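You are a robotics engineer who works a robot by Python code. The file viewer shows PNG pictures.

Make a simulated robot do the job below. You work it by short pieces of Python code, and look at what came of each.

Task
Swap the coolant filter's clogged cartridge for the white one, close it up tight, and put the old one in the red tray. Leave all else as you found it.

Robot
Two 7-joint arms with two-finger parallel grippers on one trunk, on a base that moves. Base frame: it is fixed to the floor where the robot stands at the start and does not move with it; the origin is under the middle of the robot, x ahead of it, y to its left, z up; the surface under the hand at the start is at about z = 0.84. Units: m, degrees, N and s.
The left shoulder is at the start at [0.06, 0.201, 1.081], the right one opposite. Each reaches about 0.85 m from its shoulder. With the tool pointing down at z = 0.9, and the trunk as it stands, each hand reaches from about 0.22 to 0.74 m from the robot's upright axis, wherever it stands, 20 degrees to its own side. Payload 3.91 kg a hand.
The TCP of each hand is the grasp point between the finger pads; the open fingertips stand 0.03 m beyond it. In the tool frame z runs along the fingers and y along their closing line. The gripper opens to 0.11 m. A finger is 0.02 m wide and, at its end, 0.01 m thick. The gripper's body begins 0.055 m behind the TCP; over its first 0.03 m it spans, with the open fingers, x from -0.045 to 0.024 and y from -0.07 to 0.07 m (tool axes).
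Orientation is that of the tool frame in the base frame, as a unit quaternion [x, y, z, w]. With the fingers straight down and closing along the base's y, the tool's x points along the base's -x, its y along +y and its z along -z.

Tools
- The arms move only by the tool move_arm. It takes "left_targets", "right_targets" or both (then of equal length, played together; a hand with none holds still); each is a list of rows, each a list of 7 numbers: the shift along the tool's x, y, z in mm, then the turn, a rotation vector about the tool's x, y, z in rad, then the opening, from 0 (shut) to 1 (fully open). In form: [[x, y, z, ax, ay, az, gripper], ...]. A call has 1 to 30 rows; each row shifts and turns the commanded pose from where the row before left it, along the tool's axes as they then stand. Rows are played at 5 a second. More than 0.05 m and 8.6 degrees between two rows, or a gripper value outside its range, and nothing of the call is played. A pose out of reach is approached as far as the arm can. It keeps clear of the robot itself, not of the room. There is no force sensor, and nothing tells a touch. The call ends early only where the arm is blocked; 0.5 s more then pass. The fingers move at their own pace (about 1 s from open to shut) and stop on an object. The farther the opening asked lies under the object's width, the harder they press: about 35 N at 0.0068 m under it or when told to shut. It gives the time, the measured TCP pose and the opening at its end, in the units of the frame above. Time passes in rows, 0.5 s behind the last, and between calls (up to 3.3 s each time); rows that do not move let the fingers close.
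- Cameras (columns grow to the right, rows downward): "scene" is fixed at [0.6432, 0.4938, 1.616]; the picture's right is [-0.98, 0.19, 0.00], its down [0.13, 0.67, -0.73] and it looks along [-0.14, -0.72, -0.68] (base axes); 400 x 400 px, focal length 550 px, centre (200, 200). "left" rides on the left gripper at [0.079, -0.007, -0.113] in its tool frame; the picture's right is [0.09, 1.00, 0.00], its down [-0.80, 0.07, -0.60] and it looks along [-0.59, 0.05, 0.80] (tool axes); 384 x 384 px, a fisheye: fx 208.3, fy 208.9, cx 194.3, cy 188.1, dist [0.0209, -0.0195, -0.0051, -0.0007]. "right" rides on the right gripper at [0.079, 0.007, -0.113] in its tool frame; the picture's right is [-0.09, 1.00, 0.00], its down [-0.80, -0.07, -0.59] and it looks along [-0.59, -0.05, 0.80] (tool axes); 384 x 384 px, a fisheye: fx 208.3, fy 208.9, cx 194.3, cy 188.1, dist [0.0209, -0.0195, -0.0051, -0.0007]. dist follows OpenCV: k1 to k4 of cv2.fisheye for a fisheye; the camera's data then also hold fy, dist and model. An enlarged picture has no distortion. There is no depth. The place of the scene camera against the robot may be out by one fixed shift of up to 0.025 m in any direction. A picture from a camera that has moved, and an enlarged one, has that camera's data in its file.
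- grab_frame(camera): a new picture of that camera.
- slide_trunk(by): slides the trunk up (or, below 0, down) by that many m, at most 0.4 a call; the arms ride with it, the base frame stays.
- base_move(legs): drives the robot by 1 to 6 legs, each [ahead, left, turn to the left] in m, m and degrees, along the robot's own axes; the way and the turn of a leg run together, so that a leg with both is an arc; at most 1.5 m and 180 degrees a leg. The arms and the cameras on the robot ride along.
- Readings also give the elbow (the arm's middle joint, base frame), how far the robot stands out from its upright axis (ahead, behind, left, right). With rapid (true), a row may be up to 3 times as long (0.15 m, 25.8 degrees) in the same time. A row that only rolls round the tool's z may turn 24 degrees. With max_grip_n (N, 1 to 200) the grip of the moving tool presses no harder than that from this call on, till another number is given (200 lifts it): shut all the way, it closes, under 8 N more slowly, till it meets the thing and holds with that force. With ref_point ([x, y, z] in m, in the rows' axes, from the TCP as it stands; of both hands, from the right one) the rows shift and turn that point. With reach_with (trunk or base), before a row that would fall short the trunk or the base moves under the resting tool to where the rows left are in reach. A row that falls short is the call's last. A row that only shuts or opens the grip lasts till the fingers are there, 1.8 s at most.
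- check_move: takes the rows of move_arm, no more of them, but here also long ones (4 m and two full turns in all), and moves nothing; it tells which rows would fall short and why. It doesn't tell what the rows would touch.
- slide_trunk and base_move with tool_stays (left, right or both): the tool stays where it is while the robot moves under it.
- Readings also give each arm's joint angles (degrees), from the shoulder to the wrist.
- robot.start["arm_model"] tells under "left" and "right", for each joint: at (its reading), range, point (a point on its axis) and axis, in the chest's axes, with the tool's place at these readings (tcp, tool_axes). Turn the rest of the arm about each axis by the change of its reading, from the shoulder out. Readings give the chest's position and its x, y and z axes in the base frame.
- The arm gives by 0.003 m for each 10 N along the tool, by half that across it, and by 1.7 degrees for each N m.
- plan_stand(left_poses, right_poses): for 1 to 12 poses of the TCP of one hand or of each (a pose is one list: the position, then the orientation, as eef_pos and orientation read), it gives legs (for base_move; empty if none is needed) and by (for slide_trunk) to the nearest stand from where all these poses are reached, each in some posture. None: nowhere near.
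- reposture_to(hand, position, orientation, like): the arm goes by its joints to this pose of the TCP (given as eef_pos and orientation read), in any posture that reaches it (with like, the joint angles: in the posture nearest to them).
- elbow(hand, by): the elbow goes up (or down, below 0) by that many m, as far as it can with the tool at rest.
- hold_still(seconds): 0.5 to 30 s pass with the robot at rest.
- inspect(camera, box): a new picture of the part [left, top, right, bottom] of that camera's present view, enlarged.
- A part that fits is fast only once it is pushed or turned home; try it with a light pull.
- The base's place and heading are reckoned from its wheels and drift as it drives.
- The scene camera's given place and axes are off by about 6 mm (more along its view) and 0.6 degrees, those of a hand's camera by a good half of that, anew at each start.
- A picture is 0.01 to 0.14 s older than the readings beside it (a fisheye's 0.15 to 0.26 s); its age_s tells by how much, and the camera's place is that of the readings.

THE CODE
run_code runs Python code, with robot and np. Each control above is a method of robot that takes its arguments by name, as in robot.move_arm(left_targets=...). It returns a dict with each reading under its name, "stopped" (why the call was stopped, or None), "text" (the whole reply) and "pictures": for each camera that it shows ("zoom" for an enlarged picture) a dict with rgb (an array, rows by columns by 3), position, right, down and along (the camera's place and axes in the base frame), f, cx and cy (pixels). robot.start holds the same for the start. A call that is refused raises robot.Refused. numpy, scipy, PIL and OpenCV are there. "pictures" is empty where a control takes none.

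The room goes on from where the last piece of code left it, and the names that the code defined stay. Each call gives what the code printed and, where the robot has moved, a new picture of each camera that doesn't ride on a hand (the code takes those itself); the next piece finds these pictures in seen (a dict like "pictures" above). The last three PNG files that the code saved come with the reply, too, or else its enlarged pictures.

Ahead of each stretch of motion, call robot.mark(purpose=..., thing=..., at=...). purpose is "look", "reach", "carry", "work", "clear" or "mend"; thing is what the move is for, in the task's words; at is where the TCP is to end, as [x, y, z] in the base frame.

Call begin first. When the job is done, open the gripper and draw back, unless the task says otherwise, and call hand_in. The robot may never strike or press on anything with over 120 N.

Request:
begin()

```text
The code runs in /workdir/runs/start0.
time: 0.0
left_eef_pos: [0.4166, 0.1588, 1.1857]
left_orientation: [0.001, 1.0, 0.0, -0.001]
left_width: 0.1098
left_joint angles: [-25.7, 13.0, -4.1, 86.7, -17.7, 88.0, 23.5]
left_elbow: [0.1256, 0.2843, 1.4023]
right_eef_pos: [0.4039, -0.1891, 1.2404]
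right_orientation: [0.001, 1.0, 0.001, 0.0]
right_width: 0.11
right_joint angles: [-7.5, 9.9, 17.2, 79.6, -21.3, 99.0, 22.9]
right_elbow: [0.12, -0.3086, 1.3958]
trunk travel left (down, up): [-0.525, 0.065]
robot x, y, heading: [-0.0008, 0.0018, -0.2]
stands out: [0.466, 0.287, 0.355, 0.384]
chest position: [0.002, -0.0005, 1.0807]
chest axes: [[1.0, 0.0, -0.0014], [0.0, 1.0, 0.0001], [0.0014, -0.0001, 1.0]]
at 0 s; pictures: scene
```

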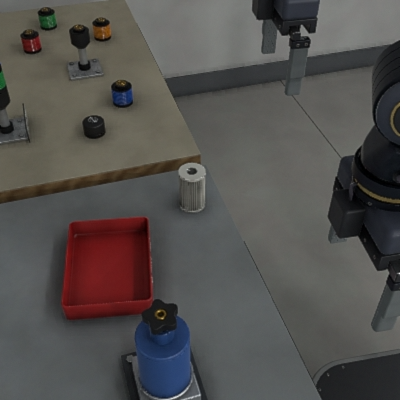

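```python
from PIL import Image
import json
print(robot.start.keys())
print(json.dumps(robot.start['arm_model'],default=str)[:3000])
P={}
for c in ['scene','left','right']:
    r=robot.grab_frame(camera=c)
    p=r['pictures'][c]
    P[c]=p
    print(c,{k:v for k,v in p.items() if k!='rgb'})
    Image.fromarray(p['rgb']).resize((1000,1000),Image.LANCZOS).save(f'{c}.png')
```

```text
dict_keys(['stopped', 'text', 'time', 'left_eef_pos', 'left_orientation', 'left_width', 'left_joint angles', 'left_elbow', 'right_eef_pos', 'right_orientation', 'right_width', 'right_joint angles', 'right_elbow', 'trunk travel left (down, up)', 'robot x, y, heading', 'stands out', 'chest position', 'chest axes', 'pictures', 'arm_model'])
{"left": {"at": [-25.7, 12.99, -4.1, 86.74, -17.69, 88.03, 23.46], "range": [[-129.0, 129.0], [-84.0, 118.0], [-147.0, 147.0], [2.0, 152.0], [-164.0, 164.0], [-115.0, 115.0], [-172.0, 172.0]], "point": [[0.0587, 0.1463, -0.1509], [0.0584, 0.2015, 0.0003], [0.0788, 0.2261, 0.0965], [0.1264, 0.2835, 0.3211], [0.2179, 0.2438, 0.3178], [0.4125, 0.1594, 0.3109], [0.4126, 0.1594, 0.2409]], "axis": [[-0.0014, 0.343, 0.9393], [0.4341, 0.8464, -0.3084], [-0.2011, -0.2427, -0.949], [0.3703, 0.8781, -0.303], [-0.9169, 0.3979, 0.0326], [0.3981, 0.9173, 0.0007], [-0.002, 0.0001, 1.0]], "slides": [false, false, false, false, false, false, false], "tcp": [0.4129, 0.1594, 0.1059], "tool_axes": [[-1.0, 0.0, -0.002], [0.0, 1.0, -0.0001], [0.002, -0.0001, -1.0]]}, "right": {"at": [-7.53, 9.89, 17.16, 79.62, -21.31, 98.97, 22.88], "range": [[-129.0, 129.0], [-84.0, 118.0], [-147.0, 147.0], [2.0, 152.0], [-164.0, 164.0], [-115.0, 115.0], [-172.0, 172.0]], "point": [[0.0587, -0.1461, -0.1509], [0.0584, -0.2013, 0.0003], [0.0756, -0.2334, 0.095], [0.1155, -0.3083, 0.3158], [0.2064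, -0.2701, 0.3316], [0.3995, -0.189, 0.3652], [0.3997, -0.1889, 0.2952]], "axis": [[0.0014, 0.3428, -0.9394], [-0.1315, 0.9313, 0.3397], [0.1689, -0.3166, 0.9334], [-0.4139, 0.8367, 0.3587], [0.9103, 0.3825, 0.1581], [-0.3873, 0.9219, -0.0002], [0.0021, 0.0007, -1.0]], "slides": [false, false, false, false, false, false, false], "tcp": [0.4, -0.1888, 0.1602], "tool_axes": [[-1.0, 0.0016, -0.0021], [0.0016, 1.0, 0.0007], [0.0021, 0.0007, -1.0]]}}
scene {'position': array([0.6432, 0.4938, 1.616 ]), 'right': array([-0.9819,  0.1896,  0.    ]), 'down': array([ 0.1297,  0.6715, -0.7296]), 'along': array([-0.1383, -0.7164, -0.6839]), 'f': 549.5, 'cx': 200.0, 'cy': 200.0, 'age_s': 0.026}
left {'position': array([0.3394, 0.1539, 1.2986]), 'right': array([-0.0884,  0.9961,  0.0011]), 'down': array([0.8011, 0.0704, 0.5943]), 'along': array([ 0.5919,  0.0534, -0.8042]), 'f': 208.3, 'cx': 194.3, 'cy': 188.1, 'fy': 208.9, 'dist': array([ 0.0209, -0.0195, -0.0051, -0.0007]), 'model': 'fisheye', 'age_s': 0.196}
right {'position': array([ 0.3238, -0.182 ,  1.3519]), 'right': array([9.030e-02, 9.959e-01, 9.000e-04]), 'down': array([ 0.8013, -0.0732,  0.5939]), 'along': array([ 0.5915, -0.0528, -0.8045]), 'f': 208.3, 'cx': 194.3, 'cy': 188.1, 'fy': 208.9, 'dist': array([ 0.0209, -0.0195, -0.0051, -0.0007]), 'model': 'fisheye', 'age_s': 0.196}
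at 0 s; pictures: scene.png, left.png, right.png
```

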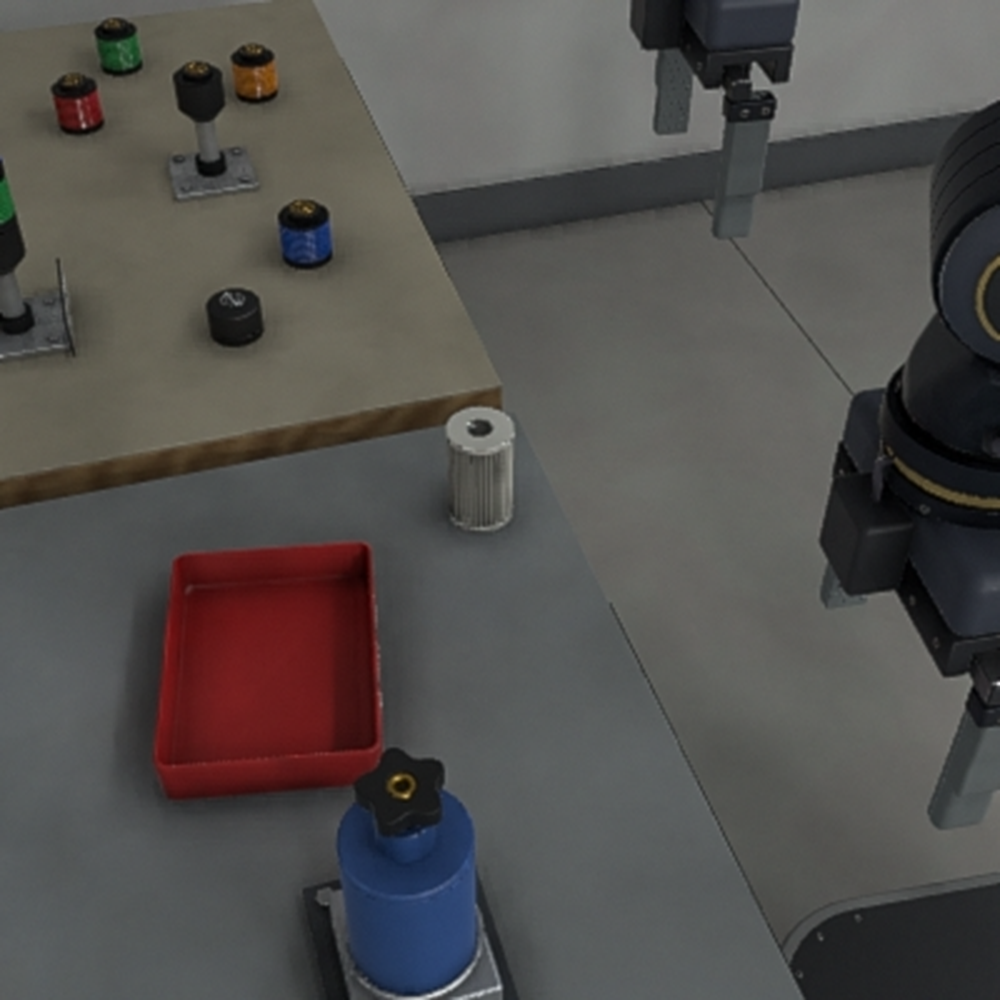

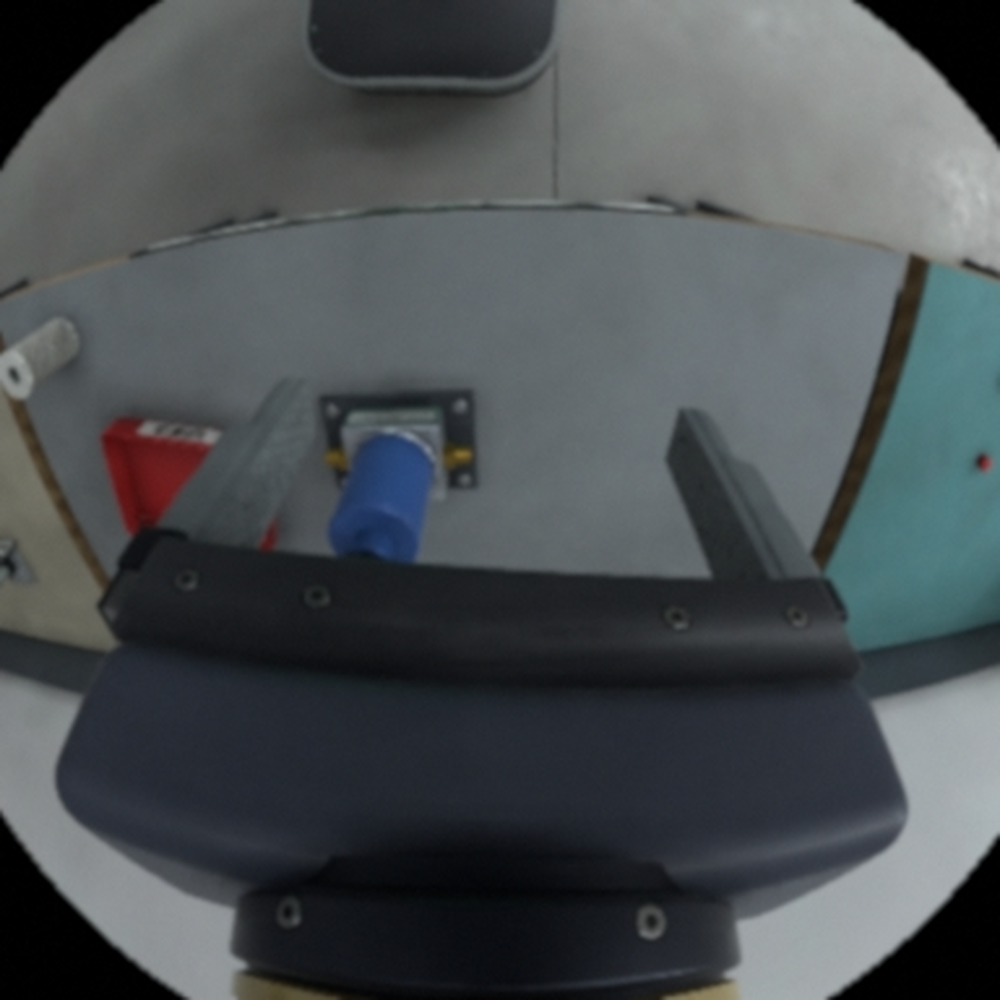

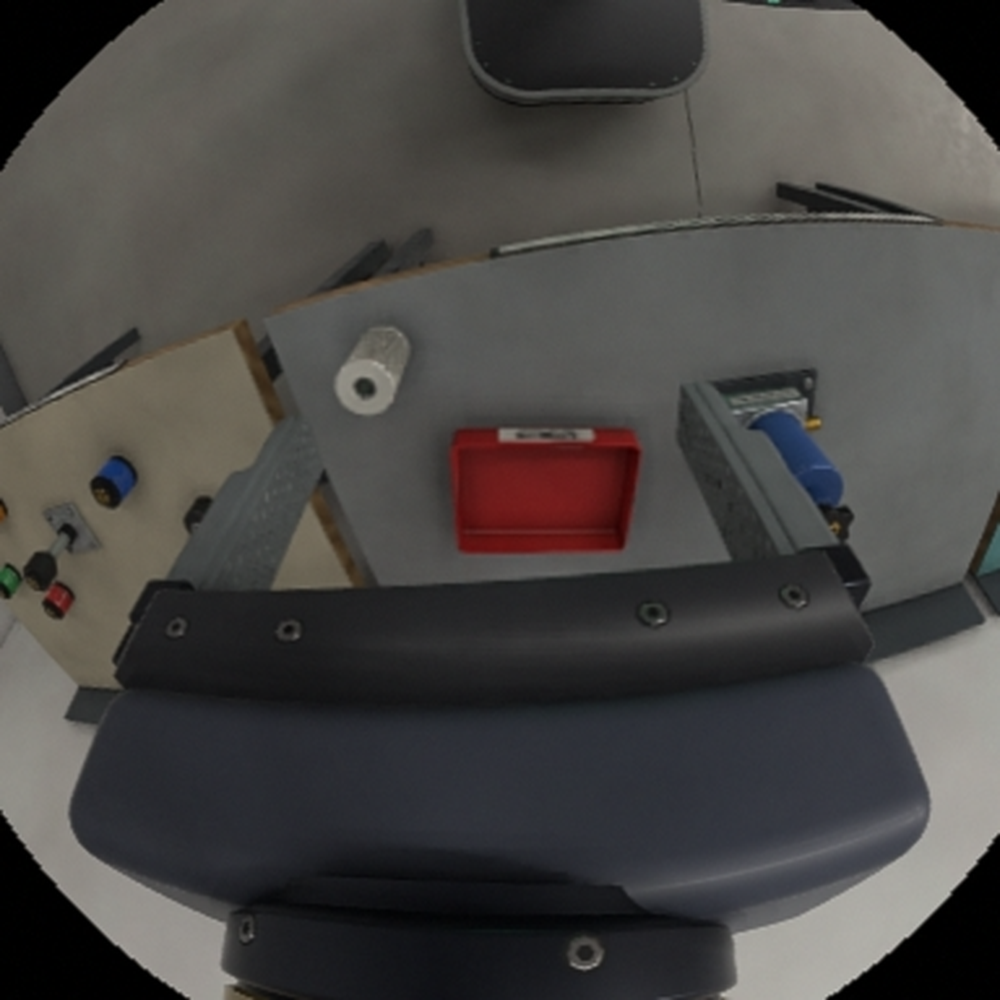

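```python
Z={}
def zoom(cam,box,name,size=None):
    r=robot.inspect(camera=cam,box=box)
    p=r['pictures']['zoom']
    Z[name]=p
    im=Image.fromarray(p['rgb'])
    if size: im=im.resize((size,int(size*im.height/im.width)),Image.LANCZOS)
    im.save(name+'.png')
    print(name,p['rgb'].shape,{k:v for k,v in p.items() if k!='rgb'})
    return p
zoom('scene',[110,290,220,400],'s_f')
zoom('left',[112,136,196,220],'l_f')
zoom('right',[262,130,346,214],'r_f')
```

```text
s_f (400, 400, 3) {'position': array([0.6432, 0.4938, 1.616 ]), 'right': array([-0.9819,  0.1896,  0.    ]), 'down': array([ 0.1297,  0.6715, -0.7296]), 'along': array([-0.1383, -0.7164, -0.6839]), 'f': 1998.2, 'cx': 327.3, 'cy': -327.3, 'age_s': 0.026}
l_f (384, 384, 3) {'position': array([0.3394, 0.1539, 1.2986]), 'right': array([-0.0884,  0.9961,  0.0011]), 'down': array([0.8011, 0.0704, 0.5943]), 'along': array([ 0.5919,  0.0534, -0.8042]), 'f': 887.6, 'cx': 376.6, 'cy': 238.8, 'age_s': 0.196}
r_f (384, 384, 3) {'position': array([ 0.3238, -0.182 ,  1.3519]), 'right': array([9.030e-02, 9.959e-01, 9.000e-04]), 'down': array([ 0.8013, -0.0732,  0.5939]), 'along': array([ 0.5915, -0.0528, -0.8045]), 'f': 661.6, 'cx': -223.0, 'cy': 257.6, 'age_s': 0.196}
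at 0 s; pictures: s_f.png, l_f.png, r_f.png
```

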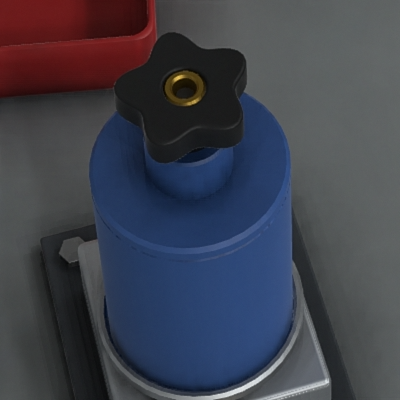

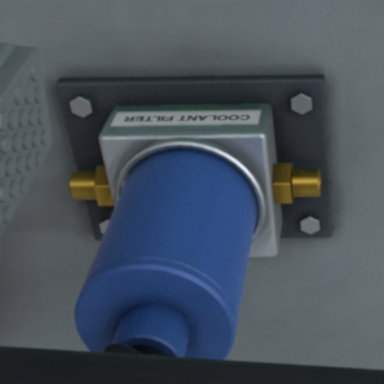

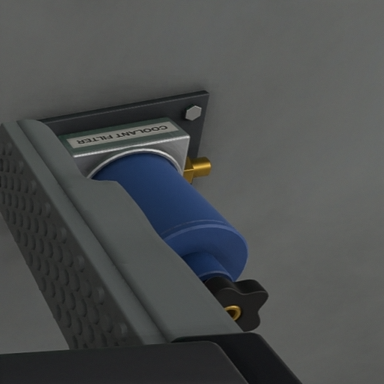

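```python
zoom('scene',[130,288,194,352],'s_k',900)
zoom('scene',[160,155,224,219],'s_c',900)
zoom('right',[112,112,176,176],'r_c',900)
```

```text
s_k (400, 400, 3) {'position': array([0.6432, 0.4938, 1.616 ]), 'right': array([-0.9819,  0.1896,  0.    ]), 'down': array([ 0.1297,  0.6715, -0.7296]), 'along': array([-0.1383, -0.7164, -0.6839]), 'f': 3434.3, 'cx': 437.5, 'cy': -550.0, 'age_s': 0.026}
s_c (400, 400, 3) {'position': array([0.6432, 0.4938, 1.616 ]), 'right': array([-0.9819,  0.1896,  0.    ]), 'down': array([ 0.1297,  0.6715, -0.7296]), 'along': array([-0.1383, -0.7164, -0.6839]), 'f': 3434.3, 'cx': 250.0, 'cy': 281.2, 'age_s': 0.026}
r_c (384, 384, 3) {'position': array([ 0.3238, -0.182 ,  1.3519]), 'right': array([9.030e-02, 9.959e-01, 9.000e-04]), 'down': array([ 0.8013, -0.0732,  0.5939]), 'along': array([ 0.5915, -0.0528, -0.8045]), 'f': 1103.9, 'cx': 480.8, 'cy': 445.7, 'age_s': 0.196}
at 0 s; pictures: s_k.png, s_c.png, r_c.png
```

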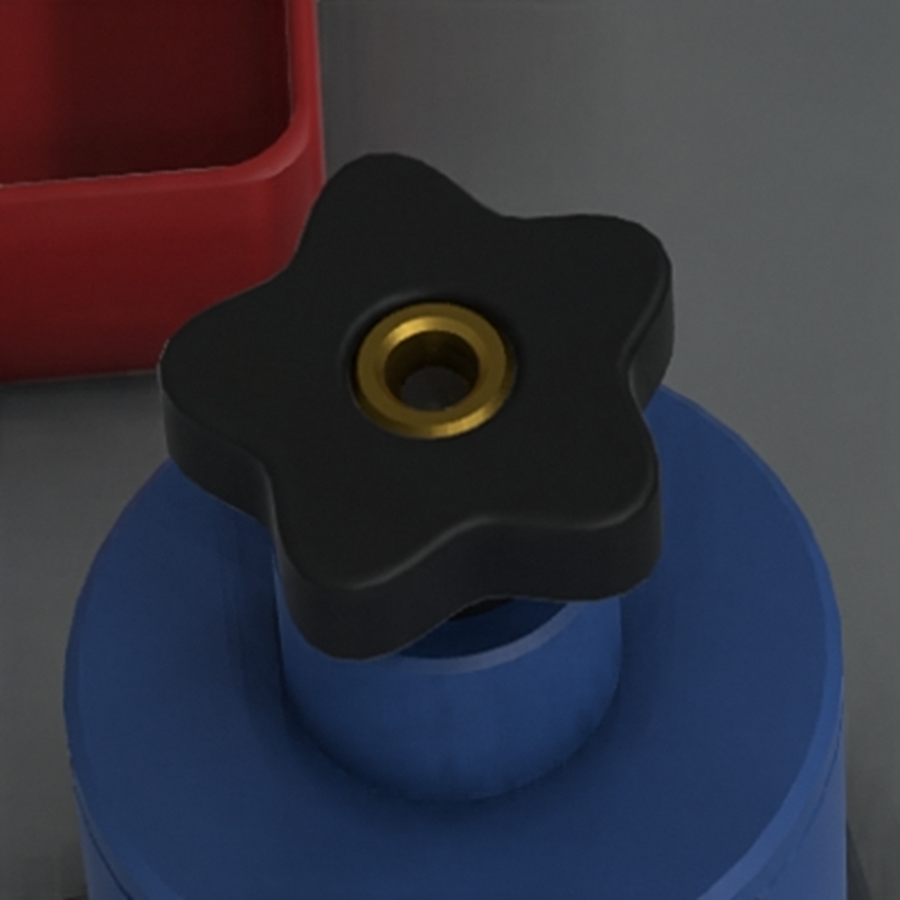

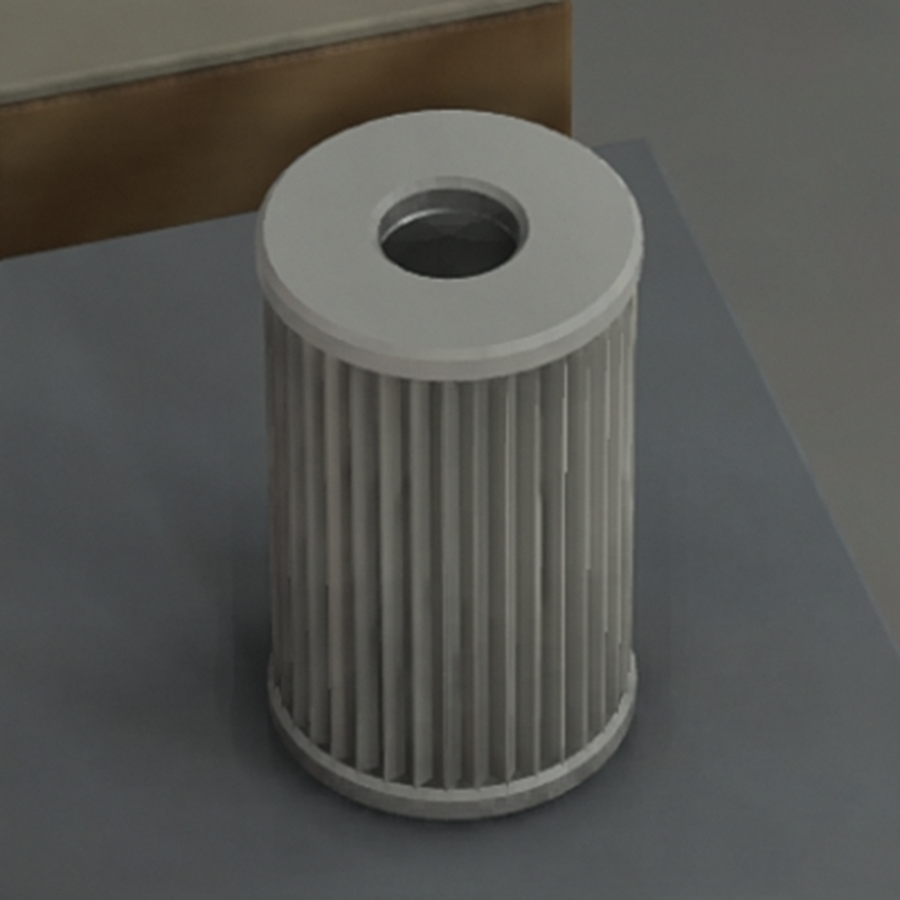

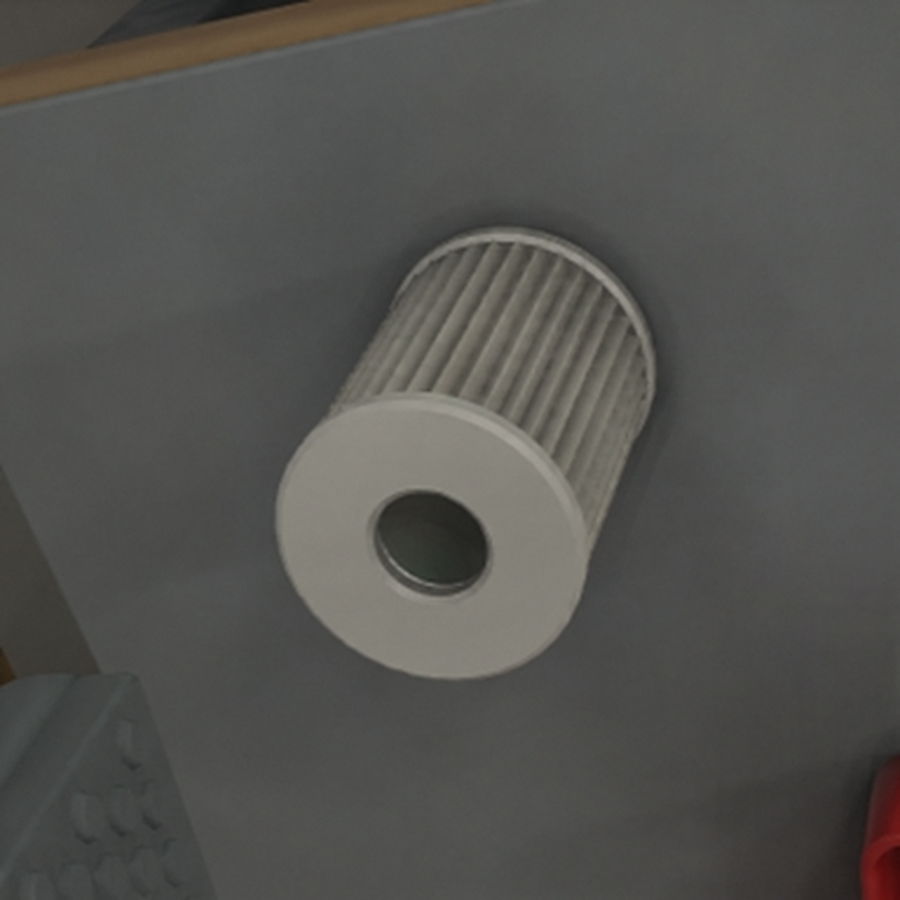

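```python
zoom('right',[288,168,340,220],'r_k',900)
zoom('right',[165,145,255,235],'r_t',900)
zoom('scene',[50,205,170,325],'s_t',900)
```

```text
r_k (384, 384, 3) {'position': array([ 0.3238, -0.182 ,  1.3519]), 'right': array([9.030e-02, 9.959e-01, 9.000e-04]), 'down': array([ 0.8013, -0.0732,  0.5939]), 'along': array([ 0.5915, -0.0528, -0.8045]), 'f': 1058.4, 'cx': -509.6, 'cy': 155.2, 'age_s': 0.196}
r_t (384, 384, 3) {'position': array([ 0.3238, -0.182 ,  1.3519]), 'right': array([9.030e-02, 9.959e-01, 9.000e-04]), 'down': array([ 0.8013, -0.0732,  0.5939]), 'along': array([ 0.5915, -0.0528, -0.8045]), 'f': 854.3, 'cx': 123.4, 'cy': 183.5, 'age_s': 0.196}
s_t (400, 400, 3) {'position': array([0.6432, 0.4938, 1.616 ]), 'right': array([-0.9819,  0.1896,  0.    ]), 'down': array([ 0.1297,  0.6715, -0.7296]), 'along': array([-0.1383, -0.7164, -0.6839]), 'f': 1831.7, 'cx': 500.0, 'cy': -16.7, 'age_s': 0.026}
at 0 s; pictures: r_k.png, r_t.png, s_t.png
```

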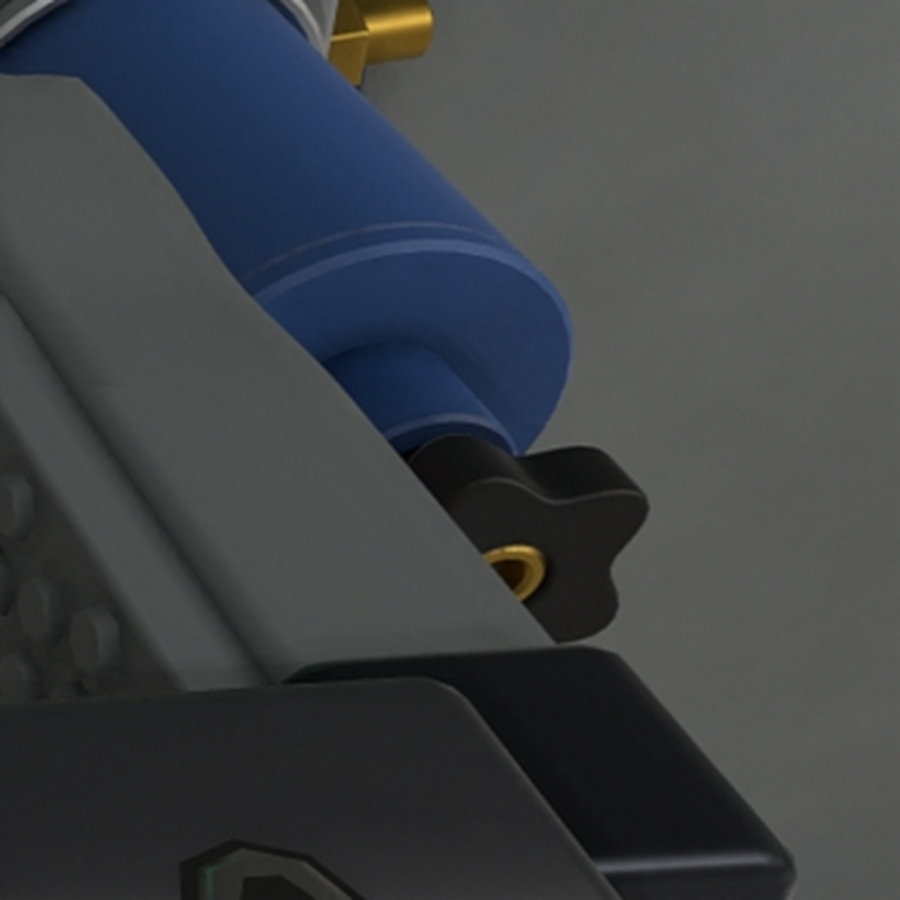

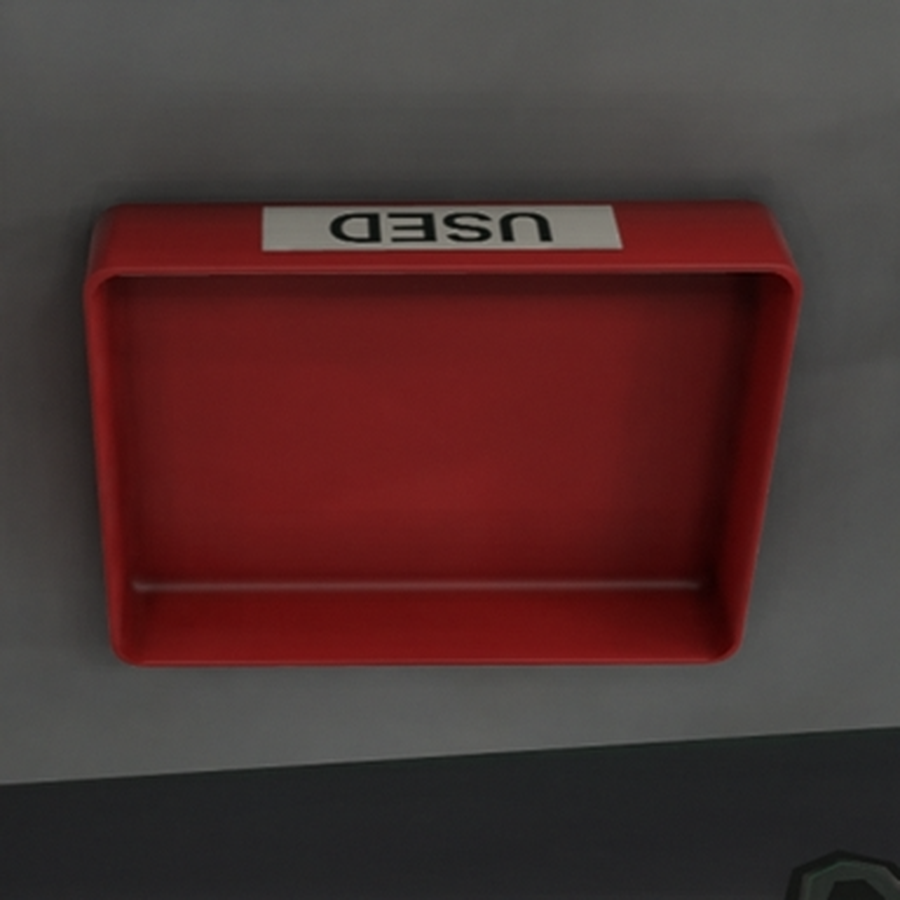

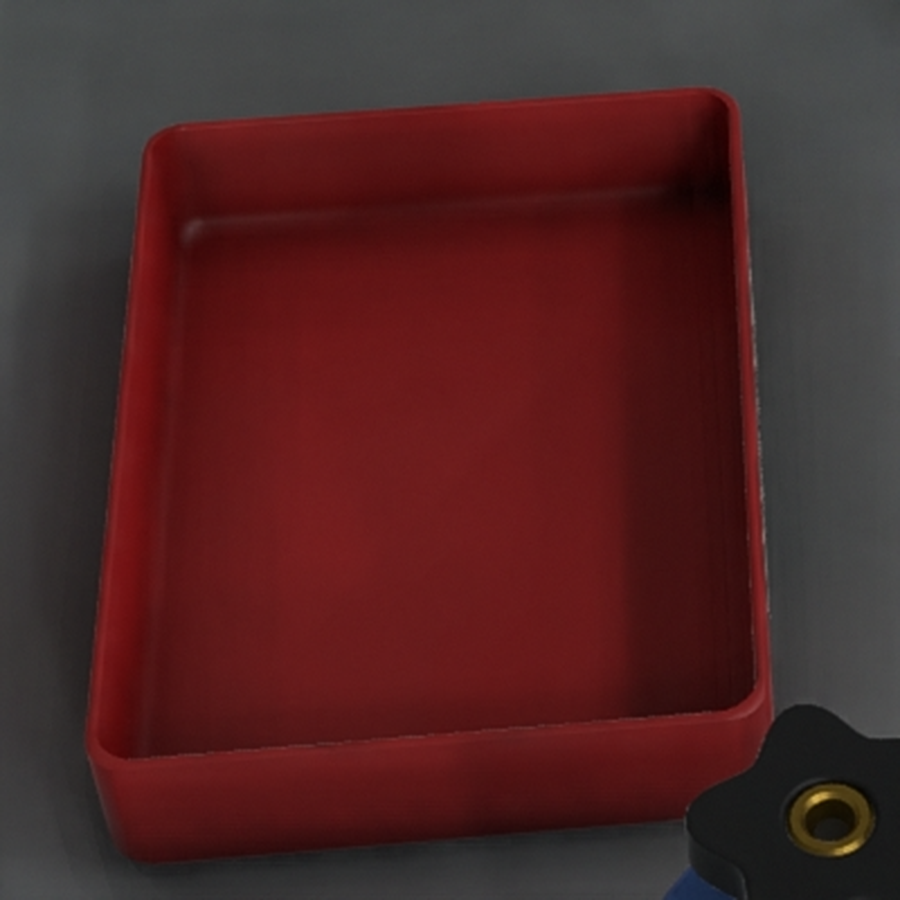

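```python
import cv2
from scipy.spatial.transform import Rotation as R
from scipy.optimize import least_squares
np.set_printoptions(precision=4,suppress=True)
def ray(p,u,v,size=None):
    if size: 
        s=p['rgb'].shape[1]/size; u*=s; v*=s
    if p.get('model')=='fisheye':
        K=np.array([[p['f'],0,p['cx']],[0,p['fy'],p['cy']],[0,0,1]])
        x,y=cv2.fisheye.undistortPoints(np.array([[[u,v]]],float),K,np.array(p['dist']))[0,0]
    else:
        x=(u-p['cx'])/p['f']; y=(v-p['cy'])/p['f']
    d=x*p['right']+y*p['down']+p['along']
    return np.array(p['position']),d/np.linalg.norm(d)
def proj(p,X,size=None):
    X=np.atleast_2d(X)-p['position']
    x=X@p['right'];y=X@p['down'];z=X@p['along']
    if p.get('model')=='fisheye':
        r=np.hypot(x,y);th=np.arctan2(r,z);k=p['dist']
        td=th*(1+k[0]*th**2+k[1]*th**4+k[2]*th**6+k[3]*th**8)
        uv=np.c_[p['f']*td*x/r+p['cx'],p['fy']*td*y/r+p['cy']]
    else:
        uv=np.c_[p['f']*x/z+p['cx'],p['f']*y/z+p['cy']]
    if size: uv=uv*size/p['rgb'].shape[1]
    return uv
def tri(*rays):
    A=np.zeros((3,3));b=np.zeros(3)
    for o,d in rays:
        M=np.eye(3)-np.outer(d,d);A+=M;b+=M@o
    X=np.linalg.solve(A,b)
    return X,[round(float(np.linalg.norm(np.cross(X-o,d))),4) for o,d in rays]
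def onz(r,z):
    o,d=r;return o+d*(z-o[2])/d[2]
print('knob',tri(ray(Z['s_k'],434,366,900),ray(Z['r_k'],511,574,900)))
print('cart',tri(ray(Z['s_c'],451,228,900),ray(Z['r_c'],431,542,900)))
for s,r in [((735,88),(82,268)),((147,127),(112,666)),((85,768),(741,663)),((772,716),(803,264))]:
    print('tray',tri(ray(Z['s_t'],*s,900),ray(Z['r_t'],*r,900)))
print('bolt +y near',tri(ray(Z['l_f'],302,104),ray(Z['r_f'],194,113)))
print('bolt -y far',tri(ray(Z['l_f'],107,227),ray(Z['s_f'],73,249)))
print('label',tri(ray(Z['l_f'],261,110),ray(Z['r_f'],171,120)))
for z in [0.84,0.85,0.86]:
  print(z,[onz(ray(Z['l_f'],*uv),z) for uv in [(302,104),(81,106),(310,224),(107,227)]])
```

```text
knob (array([0.6188, 0.0805, 1.0374]), [0.0056, 0.0056])
cart (array([ 0.5076, -0.3187,  0.927 ]), [0.0069, 0.0069])
tray (array([ 0.6046, -0.2609,  0.8771]), [0.0074, 0.0074])
tray (array([ 0.7511, -0.2733,  0.8798]), [0.0073, 0.0073])
tray (array([ 0.7678, -0.0748,  0.8813]), [0.0063, 0.0063])
tray (array([ 0.6211, -0.0628,  0.8777]), [0.0072, 0.0072])
bolt +y near (array([0.5767, 0.1335, 0.8535]), [0.0003, 0.0003])
bolt -y far (array([0.6656, 0.0235, 0.8573]), [0.0057, 0.0057])
label (array([0.5773, 0.1115, 0.8623]), [0.0007, 0.0007])
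0.84 [array([0.5843, 0.1329, 0.84  ]), array([0.5968, 0.0056, 0.84  ]), array([0.669 , 0.1412, 0.84  ]), array([0.6827, 0.0127, 0.84  ])]
0.85 [array([0.5789, 0.1333, 0.85  ]), array([0.5912, 0.0089, 0.85  ]), array([0.6618, 0.1415, 0.85  ]), array([0.6752, 0.0158, 0.85  ])]
0.86 [array([0.5736, 0.1338, 0.86  ]), array([0.5856, 0.0121, 0.86  ]), array([0.6546, 0.1418, 0.86  ]), array([0.6677, 0.0189, 0.86  ])]
at 0 s; pictures: none, as the robot has not moved
```

```python
print('edge',[onz(ray(P['left'],u,v,1000),0.84) for u,v in [(560,207),(350,214),(150,255),(800,228)]])
print('base',[onz(ray(P['left'],u,v,1000),z) for u,v,z in [(440,92,0.1),(440,80,0.25),(440,80,0.3)]])
print('base tri',tri(ray(P['left'],500,85,1000),ray(P['right'],680,90,1000)))
dn=[0,1,0,0]
L=[[0.625,0.075,1.03]+dn,[0.625,0.075,1.19]+dn,[0.58,0.25,0.87]+dn,[0.56,0.3,1.19]+dn]
Rr=[[0.625,0.075,0.94]+dn,[0.625,0.075,1.13]+dn,[0.686,-0.168,0.91]+dn,[0.51,-0.32,0.91]+dn]
r=robot.plan_stand(left_poses=L,right_poses=Rr);print(r)
zoom('left',[100,0,240,140],'l_b',900)
zoom('right',[170,0,380,140],'r_b',900)
```

```text
edge [array([0.3892, 0.2029, 0.84  ]), array([0.4051, 0.03  , 0.84  ]), array([ 0.4319, -0.1757,  0.84  ]), array([0.3657, 0.4199, 0.84  ])]
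base [array([0.2378, 0.012 , 0.1   ]), array([0.227, 0.028, 0.25 ]), array([0.2324, 0.034 , 0.3   ])]
base tri (array([0.2344, 0.1365, 0.3301]), [0.0048, 0.0048])
{'stopped': None, 'text': 'legs: [[0.15, 0.075, 0.0]]\nby: 0.0', 'legs': [[0.15, 0.075, 0.0]], 'by': 0.0, 'pictures': {}}
l_b (384, 384, 3) {'position': array([0.3394, 0.1539, 1.2986]), 'right': array([-0.0884,  0.9961,  0.0011]), 'down': array([0.8011, 0.0704, 0.5943]), 'along': array([ 0.5919,  0.0534, -0.8042]), 'f': 320.5, 'cx': 256.7, 'cy': 459.1, 'age_s': 0.196}
r_b (384, 384, 3) {'position': array([ 0.3238, -0.182 ,  1.3519]), 'right': array([0.0903, 0.9959, 0.0009]), 'down': array([ 0.8013, -0.0732,  0.5939]), 'along': array([ 0.5915, -0.0528, -0.8045]), 'f': 166.3, 'cx': 27.1, 'cy': 356.4, 'age_s': 0.196}
at 0 s; pictures: scene, l_b.png, r_b.png
```

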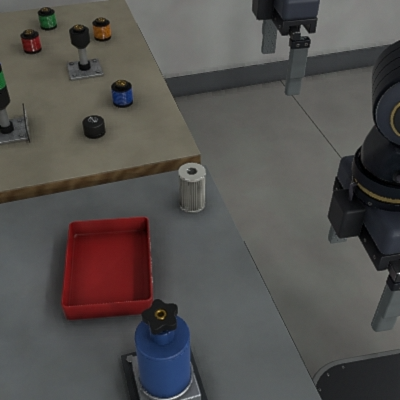

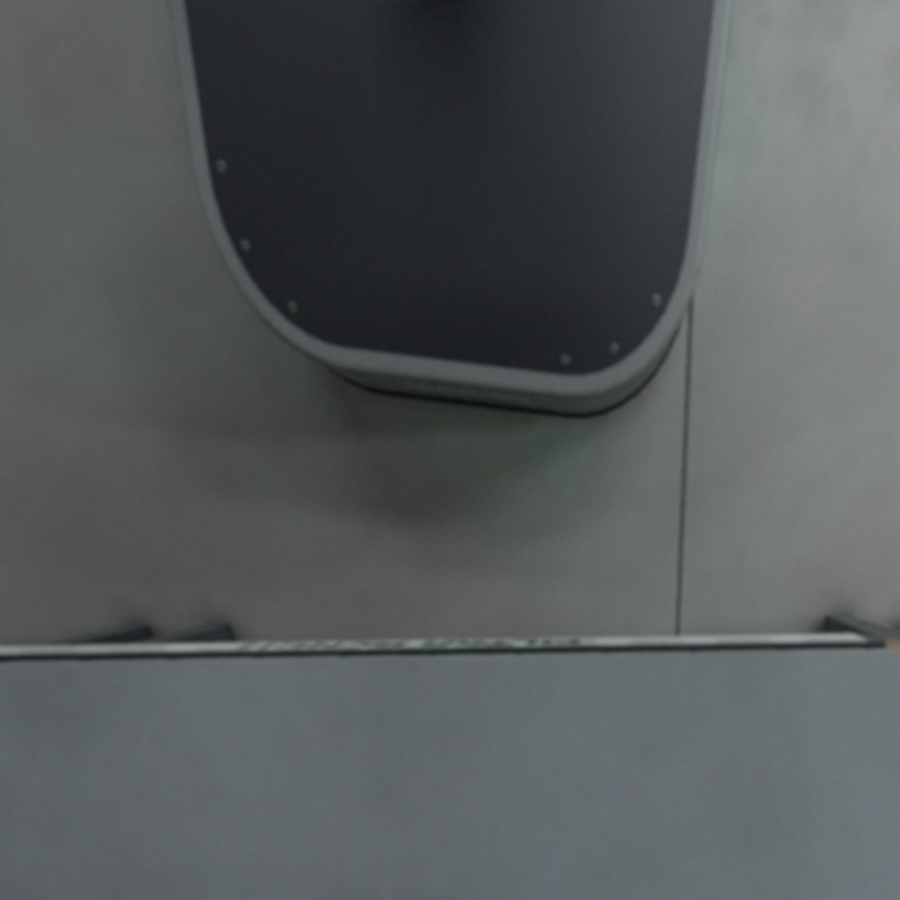

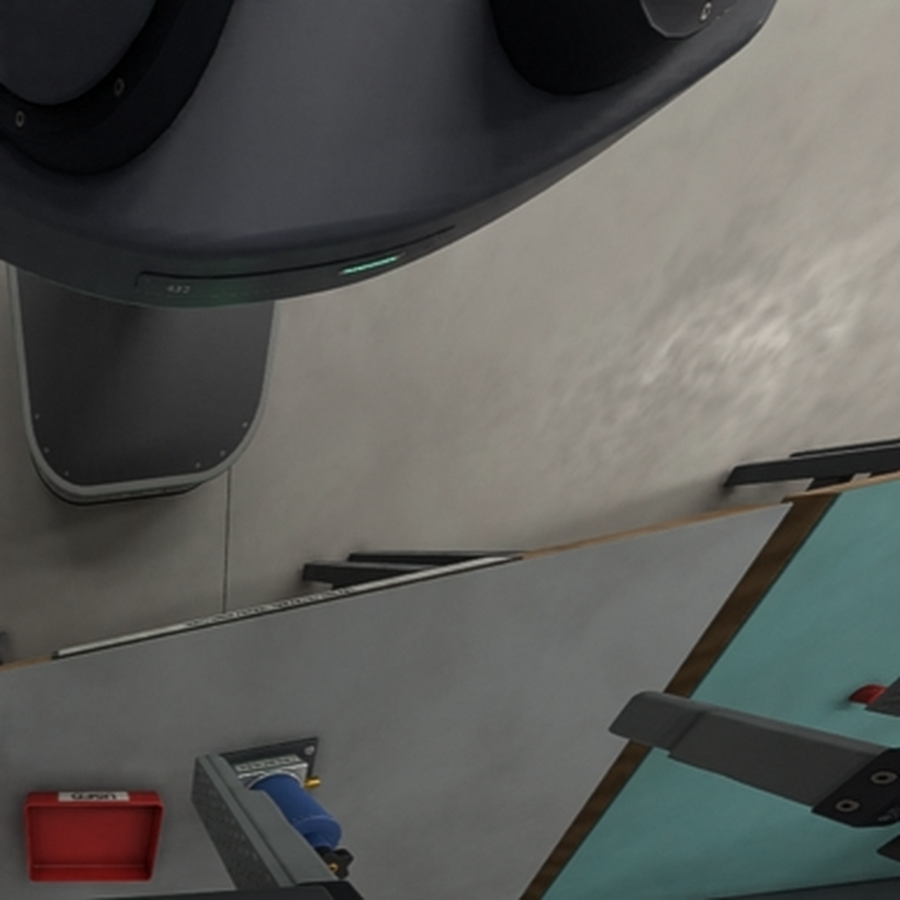

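```python
p=zoom('right',[225,70,335,110],'r_sign',1200)
Image.open('r_sign.png').rotate(180).save('r_sign.png')
AM=robot.start['arm_model']
def fk(side,q):
    m=AM[side];T=np.eye(4)
    pts=[]
    for i in range(7):
        a=np.array(m['axis'][i]);a/=np.linalg.norm(a);pt=np.array(m['point'][i])
        pts.append((T@np.r_[pt,1])[:3])
        Rm=R.from_rotvec(a*np.radians(q[i]-m['at'][i])).as_matrix()
        M=np.eye(4);M[:3,:3]=Rm;M[:3,3]=pt-Rm@pt
        T=T@M
    return (T@np.r_[m['tcp'],1])[:3],T[:3,:3]@np.array(m['tool_axes']).T,pts
R0=R.from_quat([0,1,0,0])
def Ryaw(y): return R.from_euler('z',y,degrees=True)*R0
def ik(side,pos,rot,chest,q0=None):
    m=AM[side];q0=np.array(m['at'] if q0 is None else q0,float);rg=np.array(m['range'])
    def f(q):
        p,Rm,_=fk(side,q)
        return np.r_[(p+chest-pos)*1000,(R.from_matrix(Rm)*rot.inv()).as_rotvec()*300,(q-q0)[:6]*0.003]
    s=least_squares(f,np.clip(q0,rg[:,0]+1,rg[:,1]-1),bounds=(rg[:,0],rg[:,1]))
    return s.x,np.linalg.norm(s.fun[:6])
for ch in [(0.10,0.04,1.081),(0.12,0.04,1.081),(0.12,0.05,1.12),(0.14,0.05,1.081)]:
    print(ch)
    for side,Ls in [('left',L),('right',Rr)]:
        for l in Ls:
            q,e=ik(side,np.array(l[:3]),R0,np.array(ch));print(' ',side,l[:3],q.round(0),round(e,1))
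```

```text
r_sign (384, 384, 3) {'position': array([ 0.3238, -0.182 ,  1.3519]), 'right': array([0.0903, 0.9959, 0.0009]), 'down': array([ 0.8013, -0.0732,  0.5939]), 'along': array([ 0.5915, -0.0528, -0.8045]), 'f': 498.4, 'cx': -77.6, 'cy': 483.0, 'age_s': 0.196}
(0.1, 0.04, 1.081)
  left [0.625, 0.075, 1.03] [-25.  45.  -2.  74. -18.  70.  31.] 0.0
  left [0.625, 0.075, 1.19] [-30.  42.  -2.  51. -16.  97.  28.] 0.0
  left [0.58, 0.25, 0.87] [ -6.  44. -10.  99. -21.  39.  16.] 0.0
  left [0.56, 0.3, 1.19] [-16.  16. -11.  76. -17.  90.   5.] 0.0
  right [0.625, 0.075, 0.94] [-19.  59.  15.  72. -34.  65.  47.] 0.0
  right [0.625, 0.075, 1.13] [-26.  50.  17.  53. -29.  92.  41.] 0.0
  right [0.686, -0.168, 0.91] [  4.  53.   9.  71. -31.  61.  18.] 0.0
  right [0.51, -0.32, 0.91] [ 22.  27.   0. 107. -28.  42.  -1.] 0.0
(0.12, 0.04, 1.081)
  left [0.625, 0.075, 1.03] [-26.  42.  -1.  79. -19.  68.  33.] 0.0
  left [0.625, 0.075, 1.19] [-31.  38.  -1.  57. -17.  95.  30.] 0.0
  left [0.58, 0.25, 0.87] [ -6.  42. -10. 104. -23.  36.  17.] 0.0
  left [0.56, 0.3, 1.19] [-17.  13. -11.  80. -17.  89.   6.] 0.0
  right [0.625, 0.075, 0.94] [-19.  57.  16.  77. -35.  63.  50.] 0.0
  right [0.625, 0.075, 1.13] [-26.  47.  18.  59. -28.  90.  44.] 0.0
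  right [0.686, -0.168, 0.91] [  5.  50.   9.  77. -32.  58.  19.] 0.0
  right [0.51, -0.32, 0.91] [ 22.  24.  -1. 111. -29.  40.  -1.] 0.0
(0.12, 0.05, 1.12)
  left [0.625, 0.075, 1.03] [-25.  46.  -1.  81. -19.  63.  35.] 0.0
  left [0.625, 0.075, 1.19] [-31.  39.  -1.  63. -17.  88.  32.] 0.0
  left [0.58, 0.25, 0.87] [ -6.  48. -10. 103. -24.  31.  20.] 0.0
  left [0.56, 0.3, 1.19] [-16.  14. -11.  87. -18.  82.   8.] 0.0
  right [0.625, 0.075, 0.94] [-17.  60.  15.  79. -37.  58.  51.] 0.0
  right [0.625, 0.075, 1.13] [-23.  46.  18.  66. -29.  83.  44.] 0.0
  right [0.686, -0.168, 0.91] [  7.  53.   8.  77. -33.  54.  19.] 0.0
  right [0.51, -0.32, 0.91] [ 25.  30.  -2. 110. -31.  35.  -1.] 0.0
(0.14, 0.05, 1.081)
  left [0.625, 0.075, 1.03] [-27.  41.  -1.  83. -19.  67.  36.] 0.0
  left [0.625, 0.075, 1.19] [-33.  36.  -0.  62. -17.  94.  33.] 0.0
  left [0.58, 0.25, 0.87] [ -8.  41. -10. 108. -24.  34.  20.] 0.0
  left [0.56, 0.3, 1.19] [-18.  10. -10.  85. -18.  89.   9.] 0.0
  right [0.625, 0.075, 0.94] [-18.  54.  17.  83. -36.  61.  52.] 0.0
  right [0.625, 0.075, 1.13] [-24.  43.  20.  66. -28.  88.  46.] 0.0
  right [0.686, -0.168, 0.91] [  6.  47.   9.  83. -32.  56.  20.] 0.0
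  right [0.51, -0.32, 0.91] [ 23.  22.  -2. 114. -28.  39.  -4.] 0.0
at 0 s; pictures: r_sign.png
```

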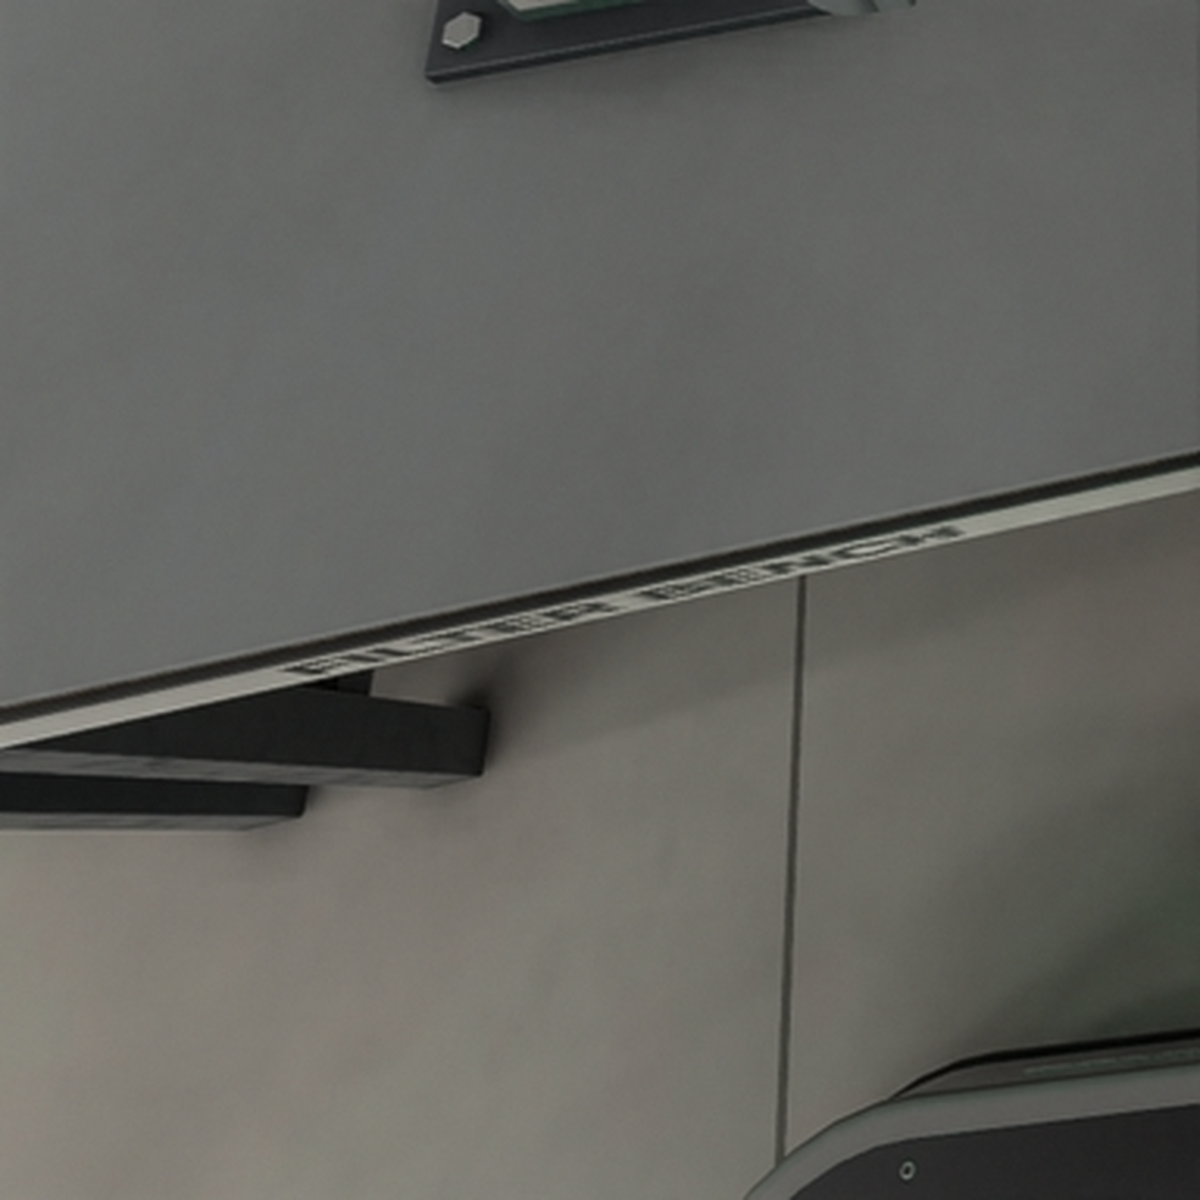

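```python
robot.mark(purpose='reach',thing='coolant filter',at=[0.527,0.199,1.186])
r=robot.base_move(legs=[[0.11,0.04,0]])
print(r['text'])
ST=r
def grab(c,name=None,size=900):
    p=robot.grab_frame(camera=c)['pictures'][c]
    Z[name or c]=p
    Image.fromarray(p['rgb']).resize((size,size),Image.LANCZOS).save(f'{name or c}.png')
    return p
grab('scene','S1');grab('left','L1');grab('right','R1')
```

```text
time: 1.9
left_eef_pos: [0.5253, 0.2006, 1.1851]
left_orientation: [0.0, 1.0, 0.0, -0.001]
left_width: 0.1098
left_joint angles: [-25.7, 13.0, -4.1, 86.6, -17.7, 88.2, 23.4]
left_elbow: [0.238, 0.3236, 1.4035]
right_eef_pos: [0.514, -0.1479, 1.2394]
right_orientation: [0.0, 1.0, 0.001, 0.0]
right_width: 0.11
right_joint angles: [-7.5, 9.9, 17.2, 79.6, -21.3, 99.0, 22.9]
right_elbow: [0.2293, -0.2668, 1.396]
trunk travel left (down, up): [-0.525, 0.065]
robot x, y, heading: [0.1123, 0.0401, -0.1]
stands out: [0.466, 0.287, 0.355, 0.384]
chest position: [0.1118, 0.0394, 1.0807]
chest axes: [[1.0, 0.0012, -0.0013], [-0.0012, 1.0, 0.0001], [0.0013, -0.0001, 1.0]]
at 2 s; pictures: scene, S1.png, L1.png, R1.png
```

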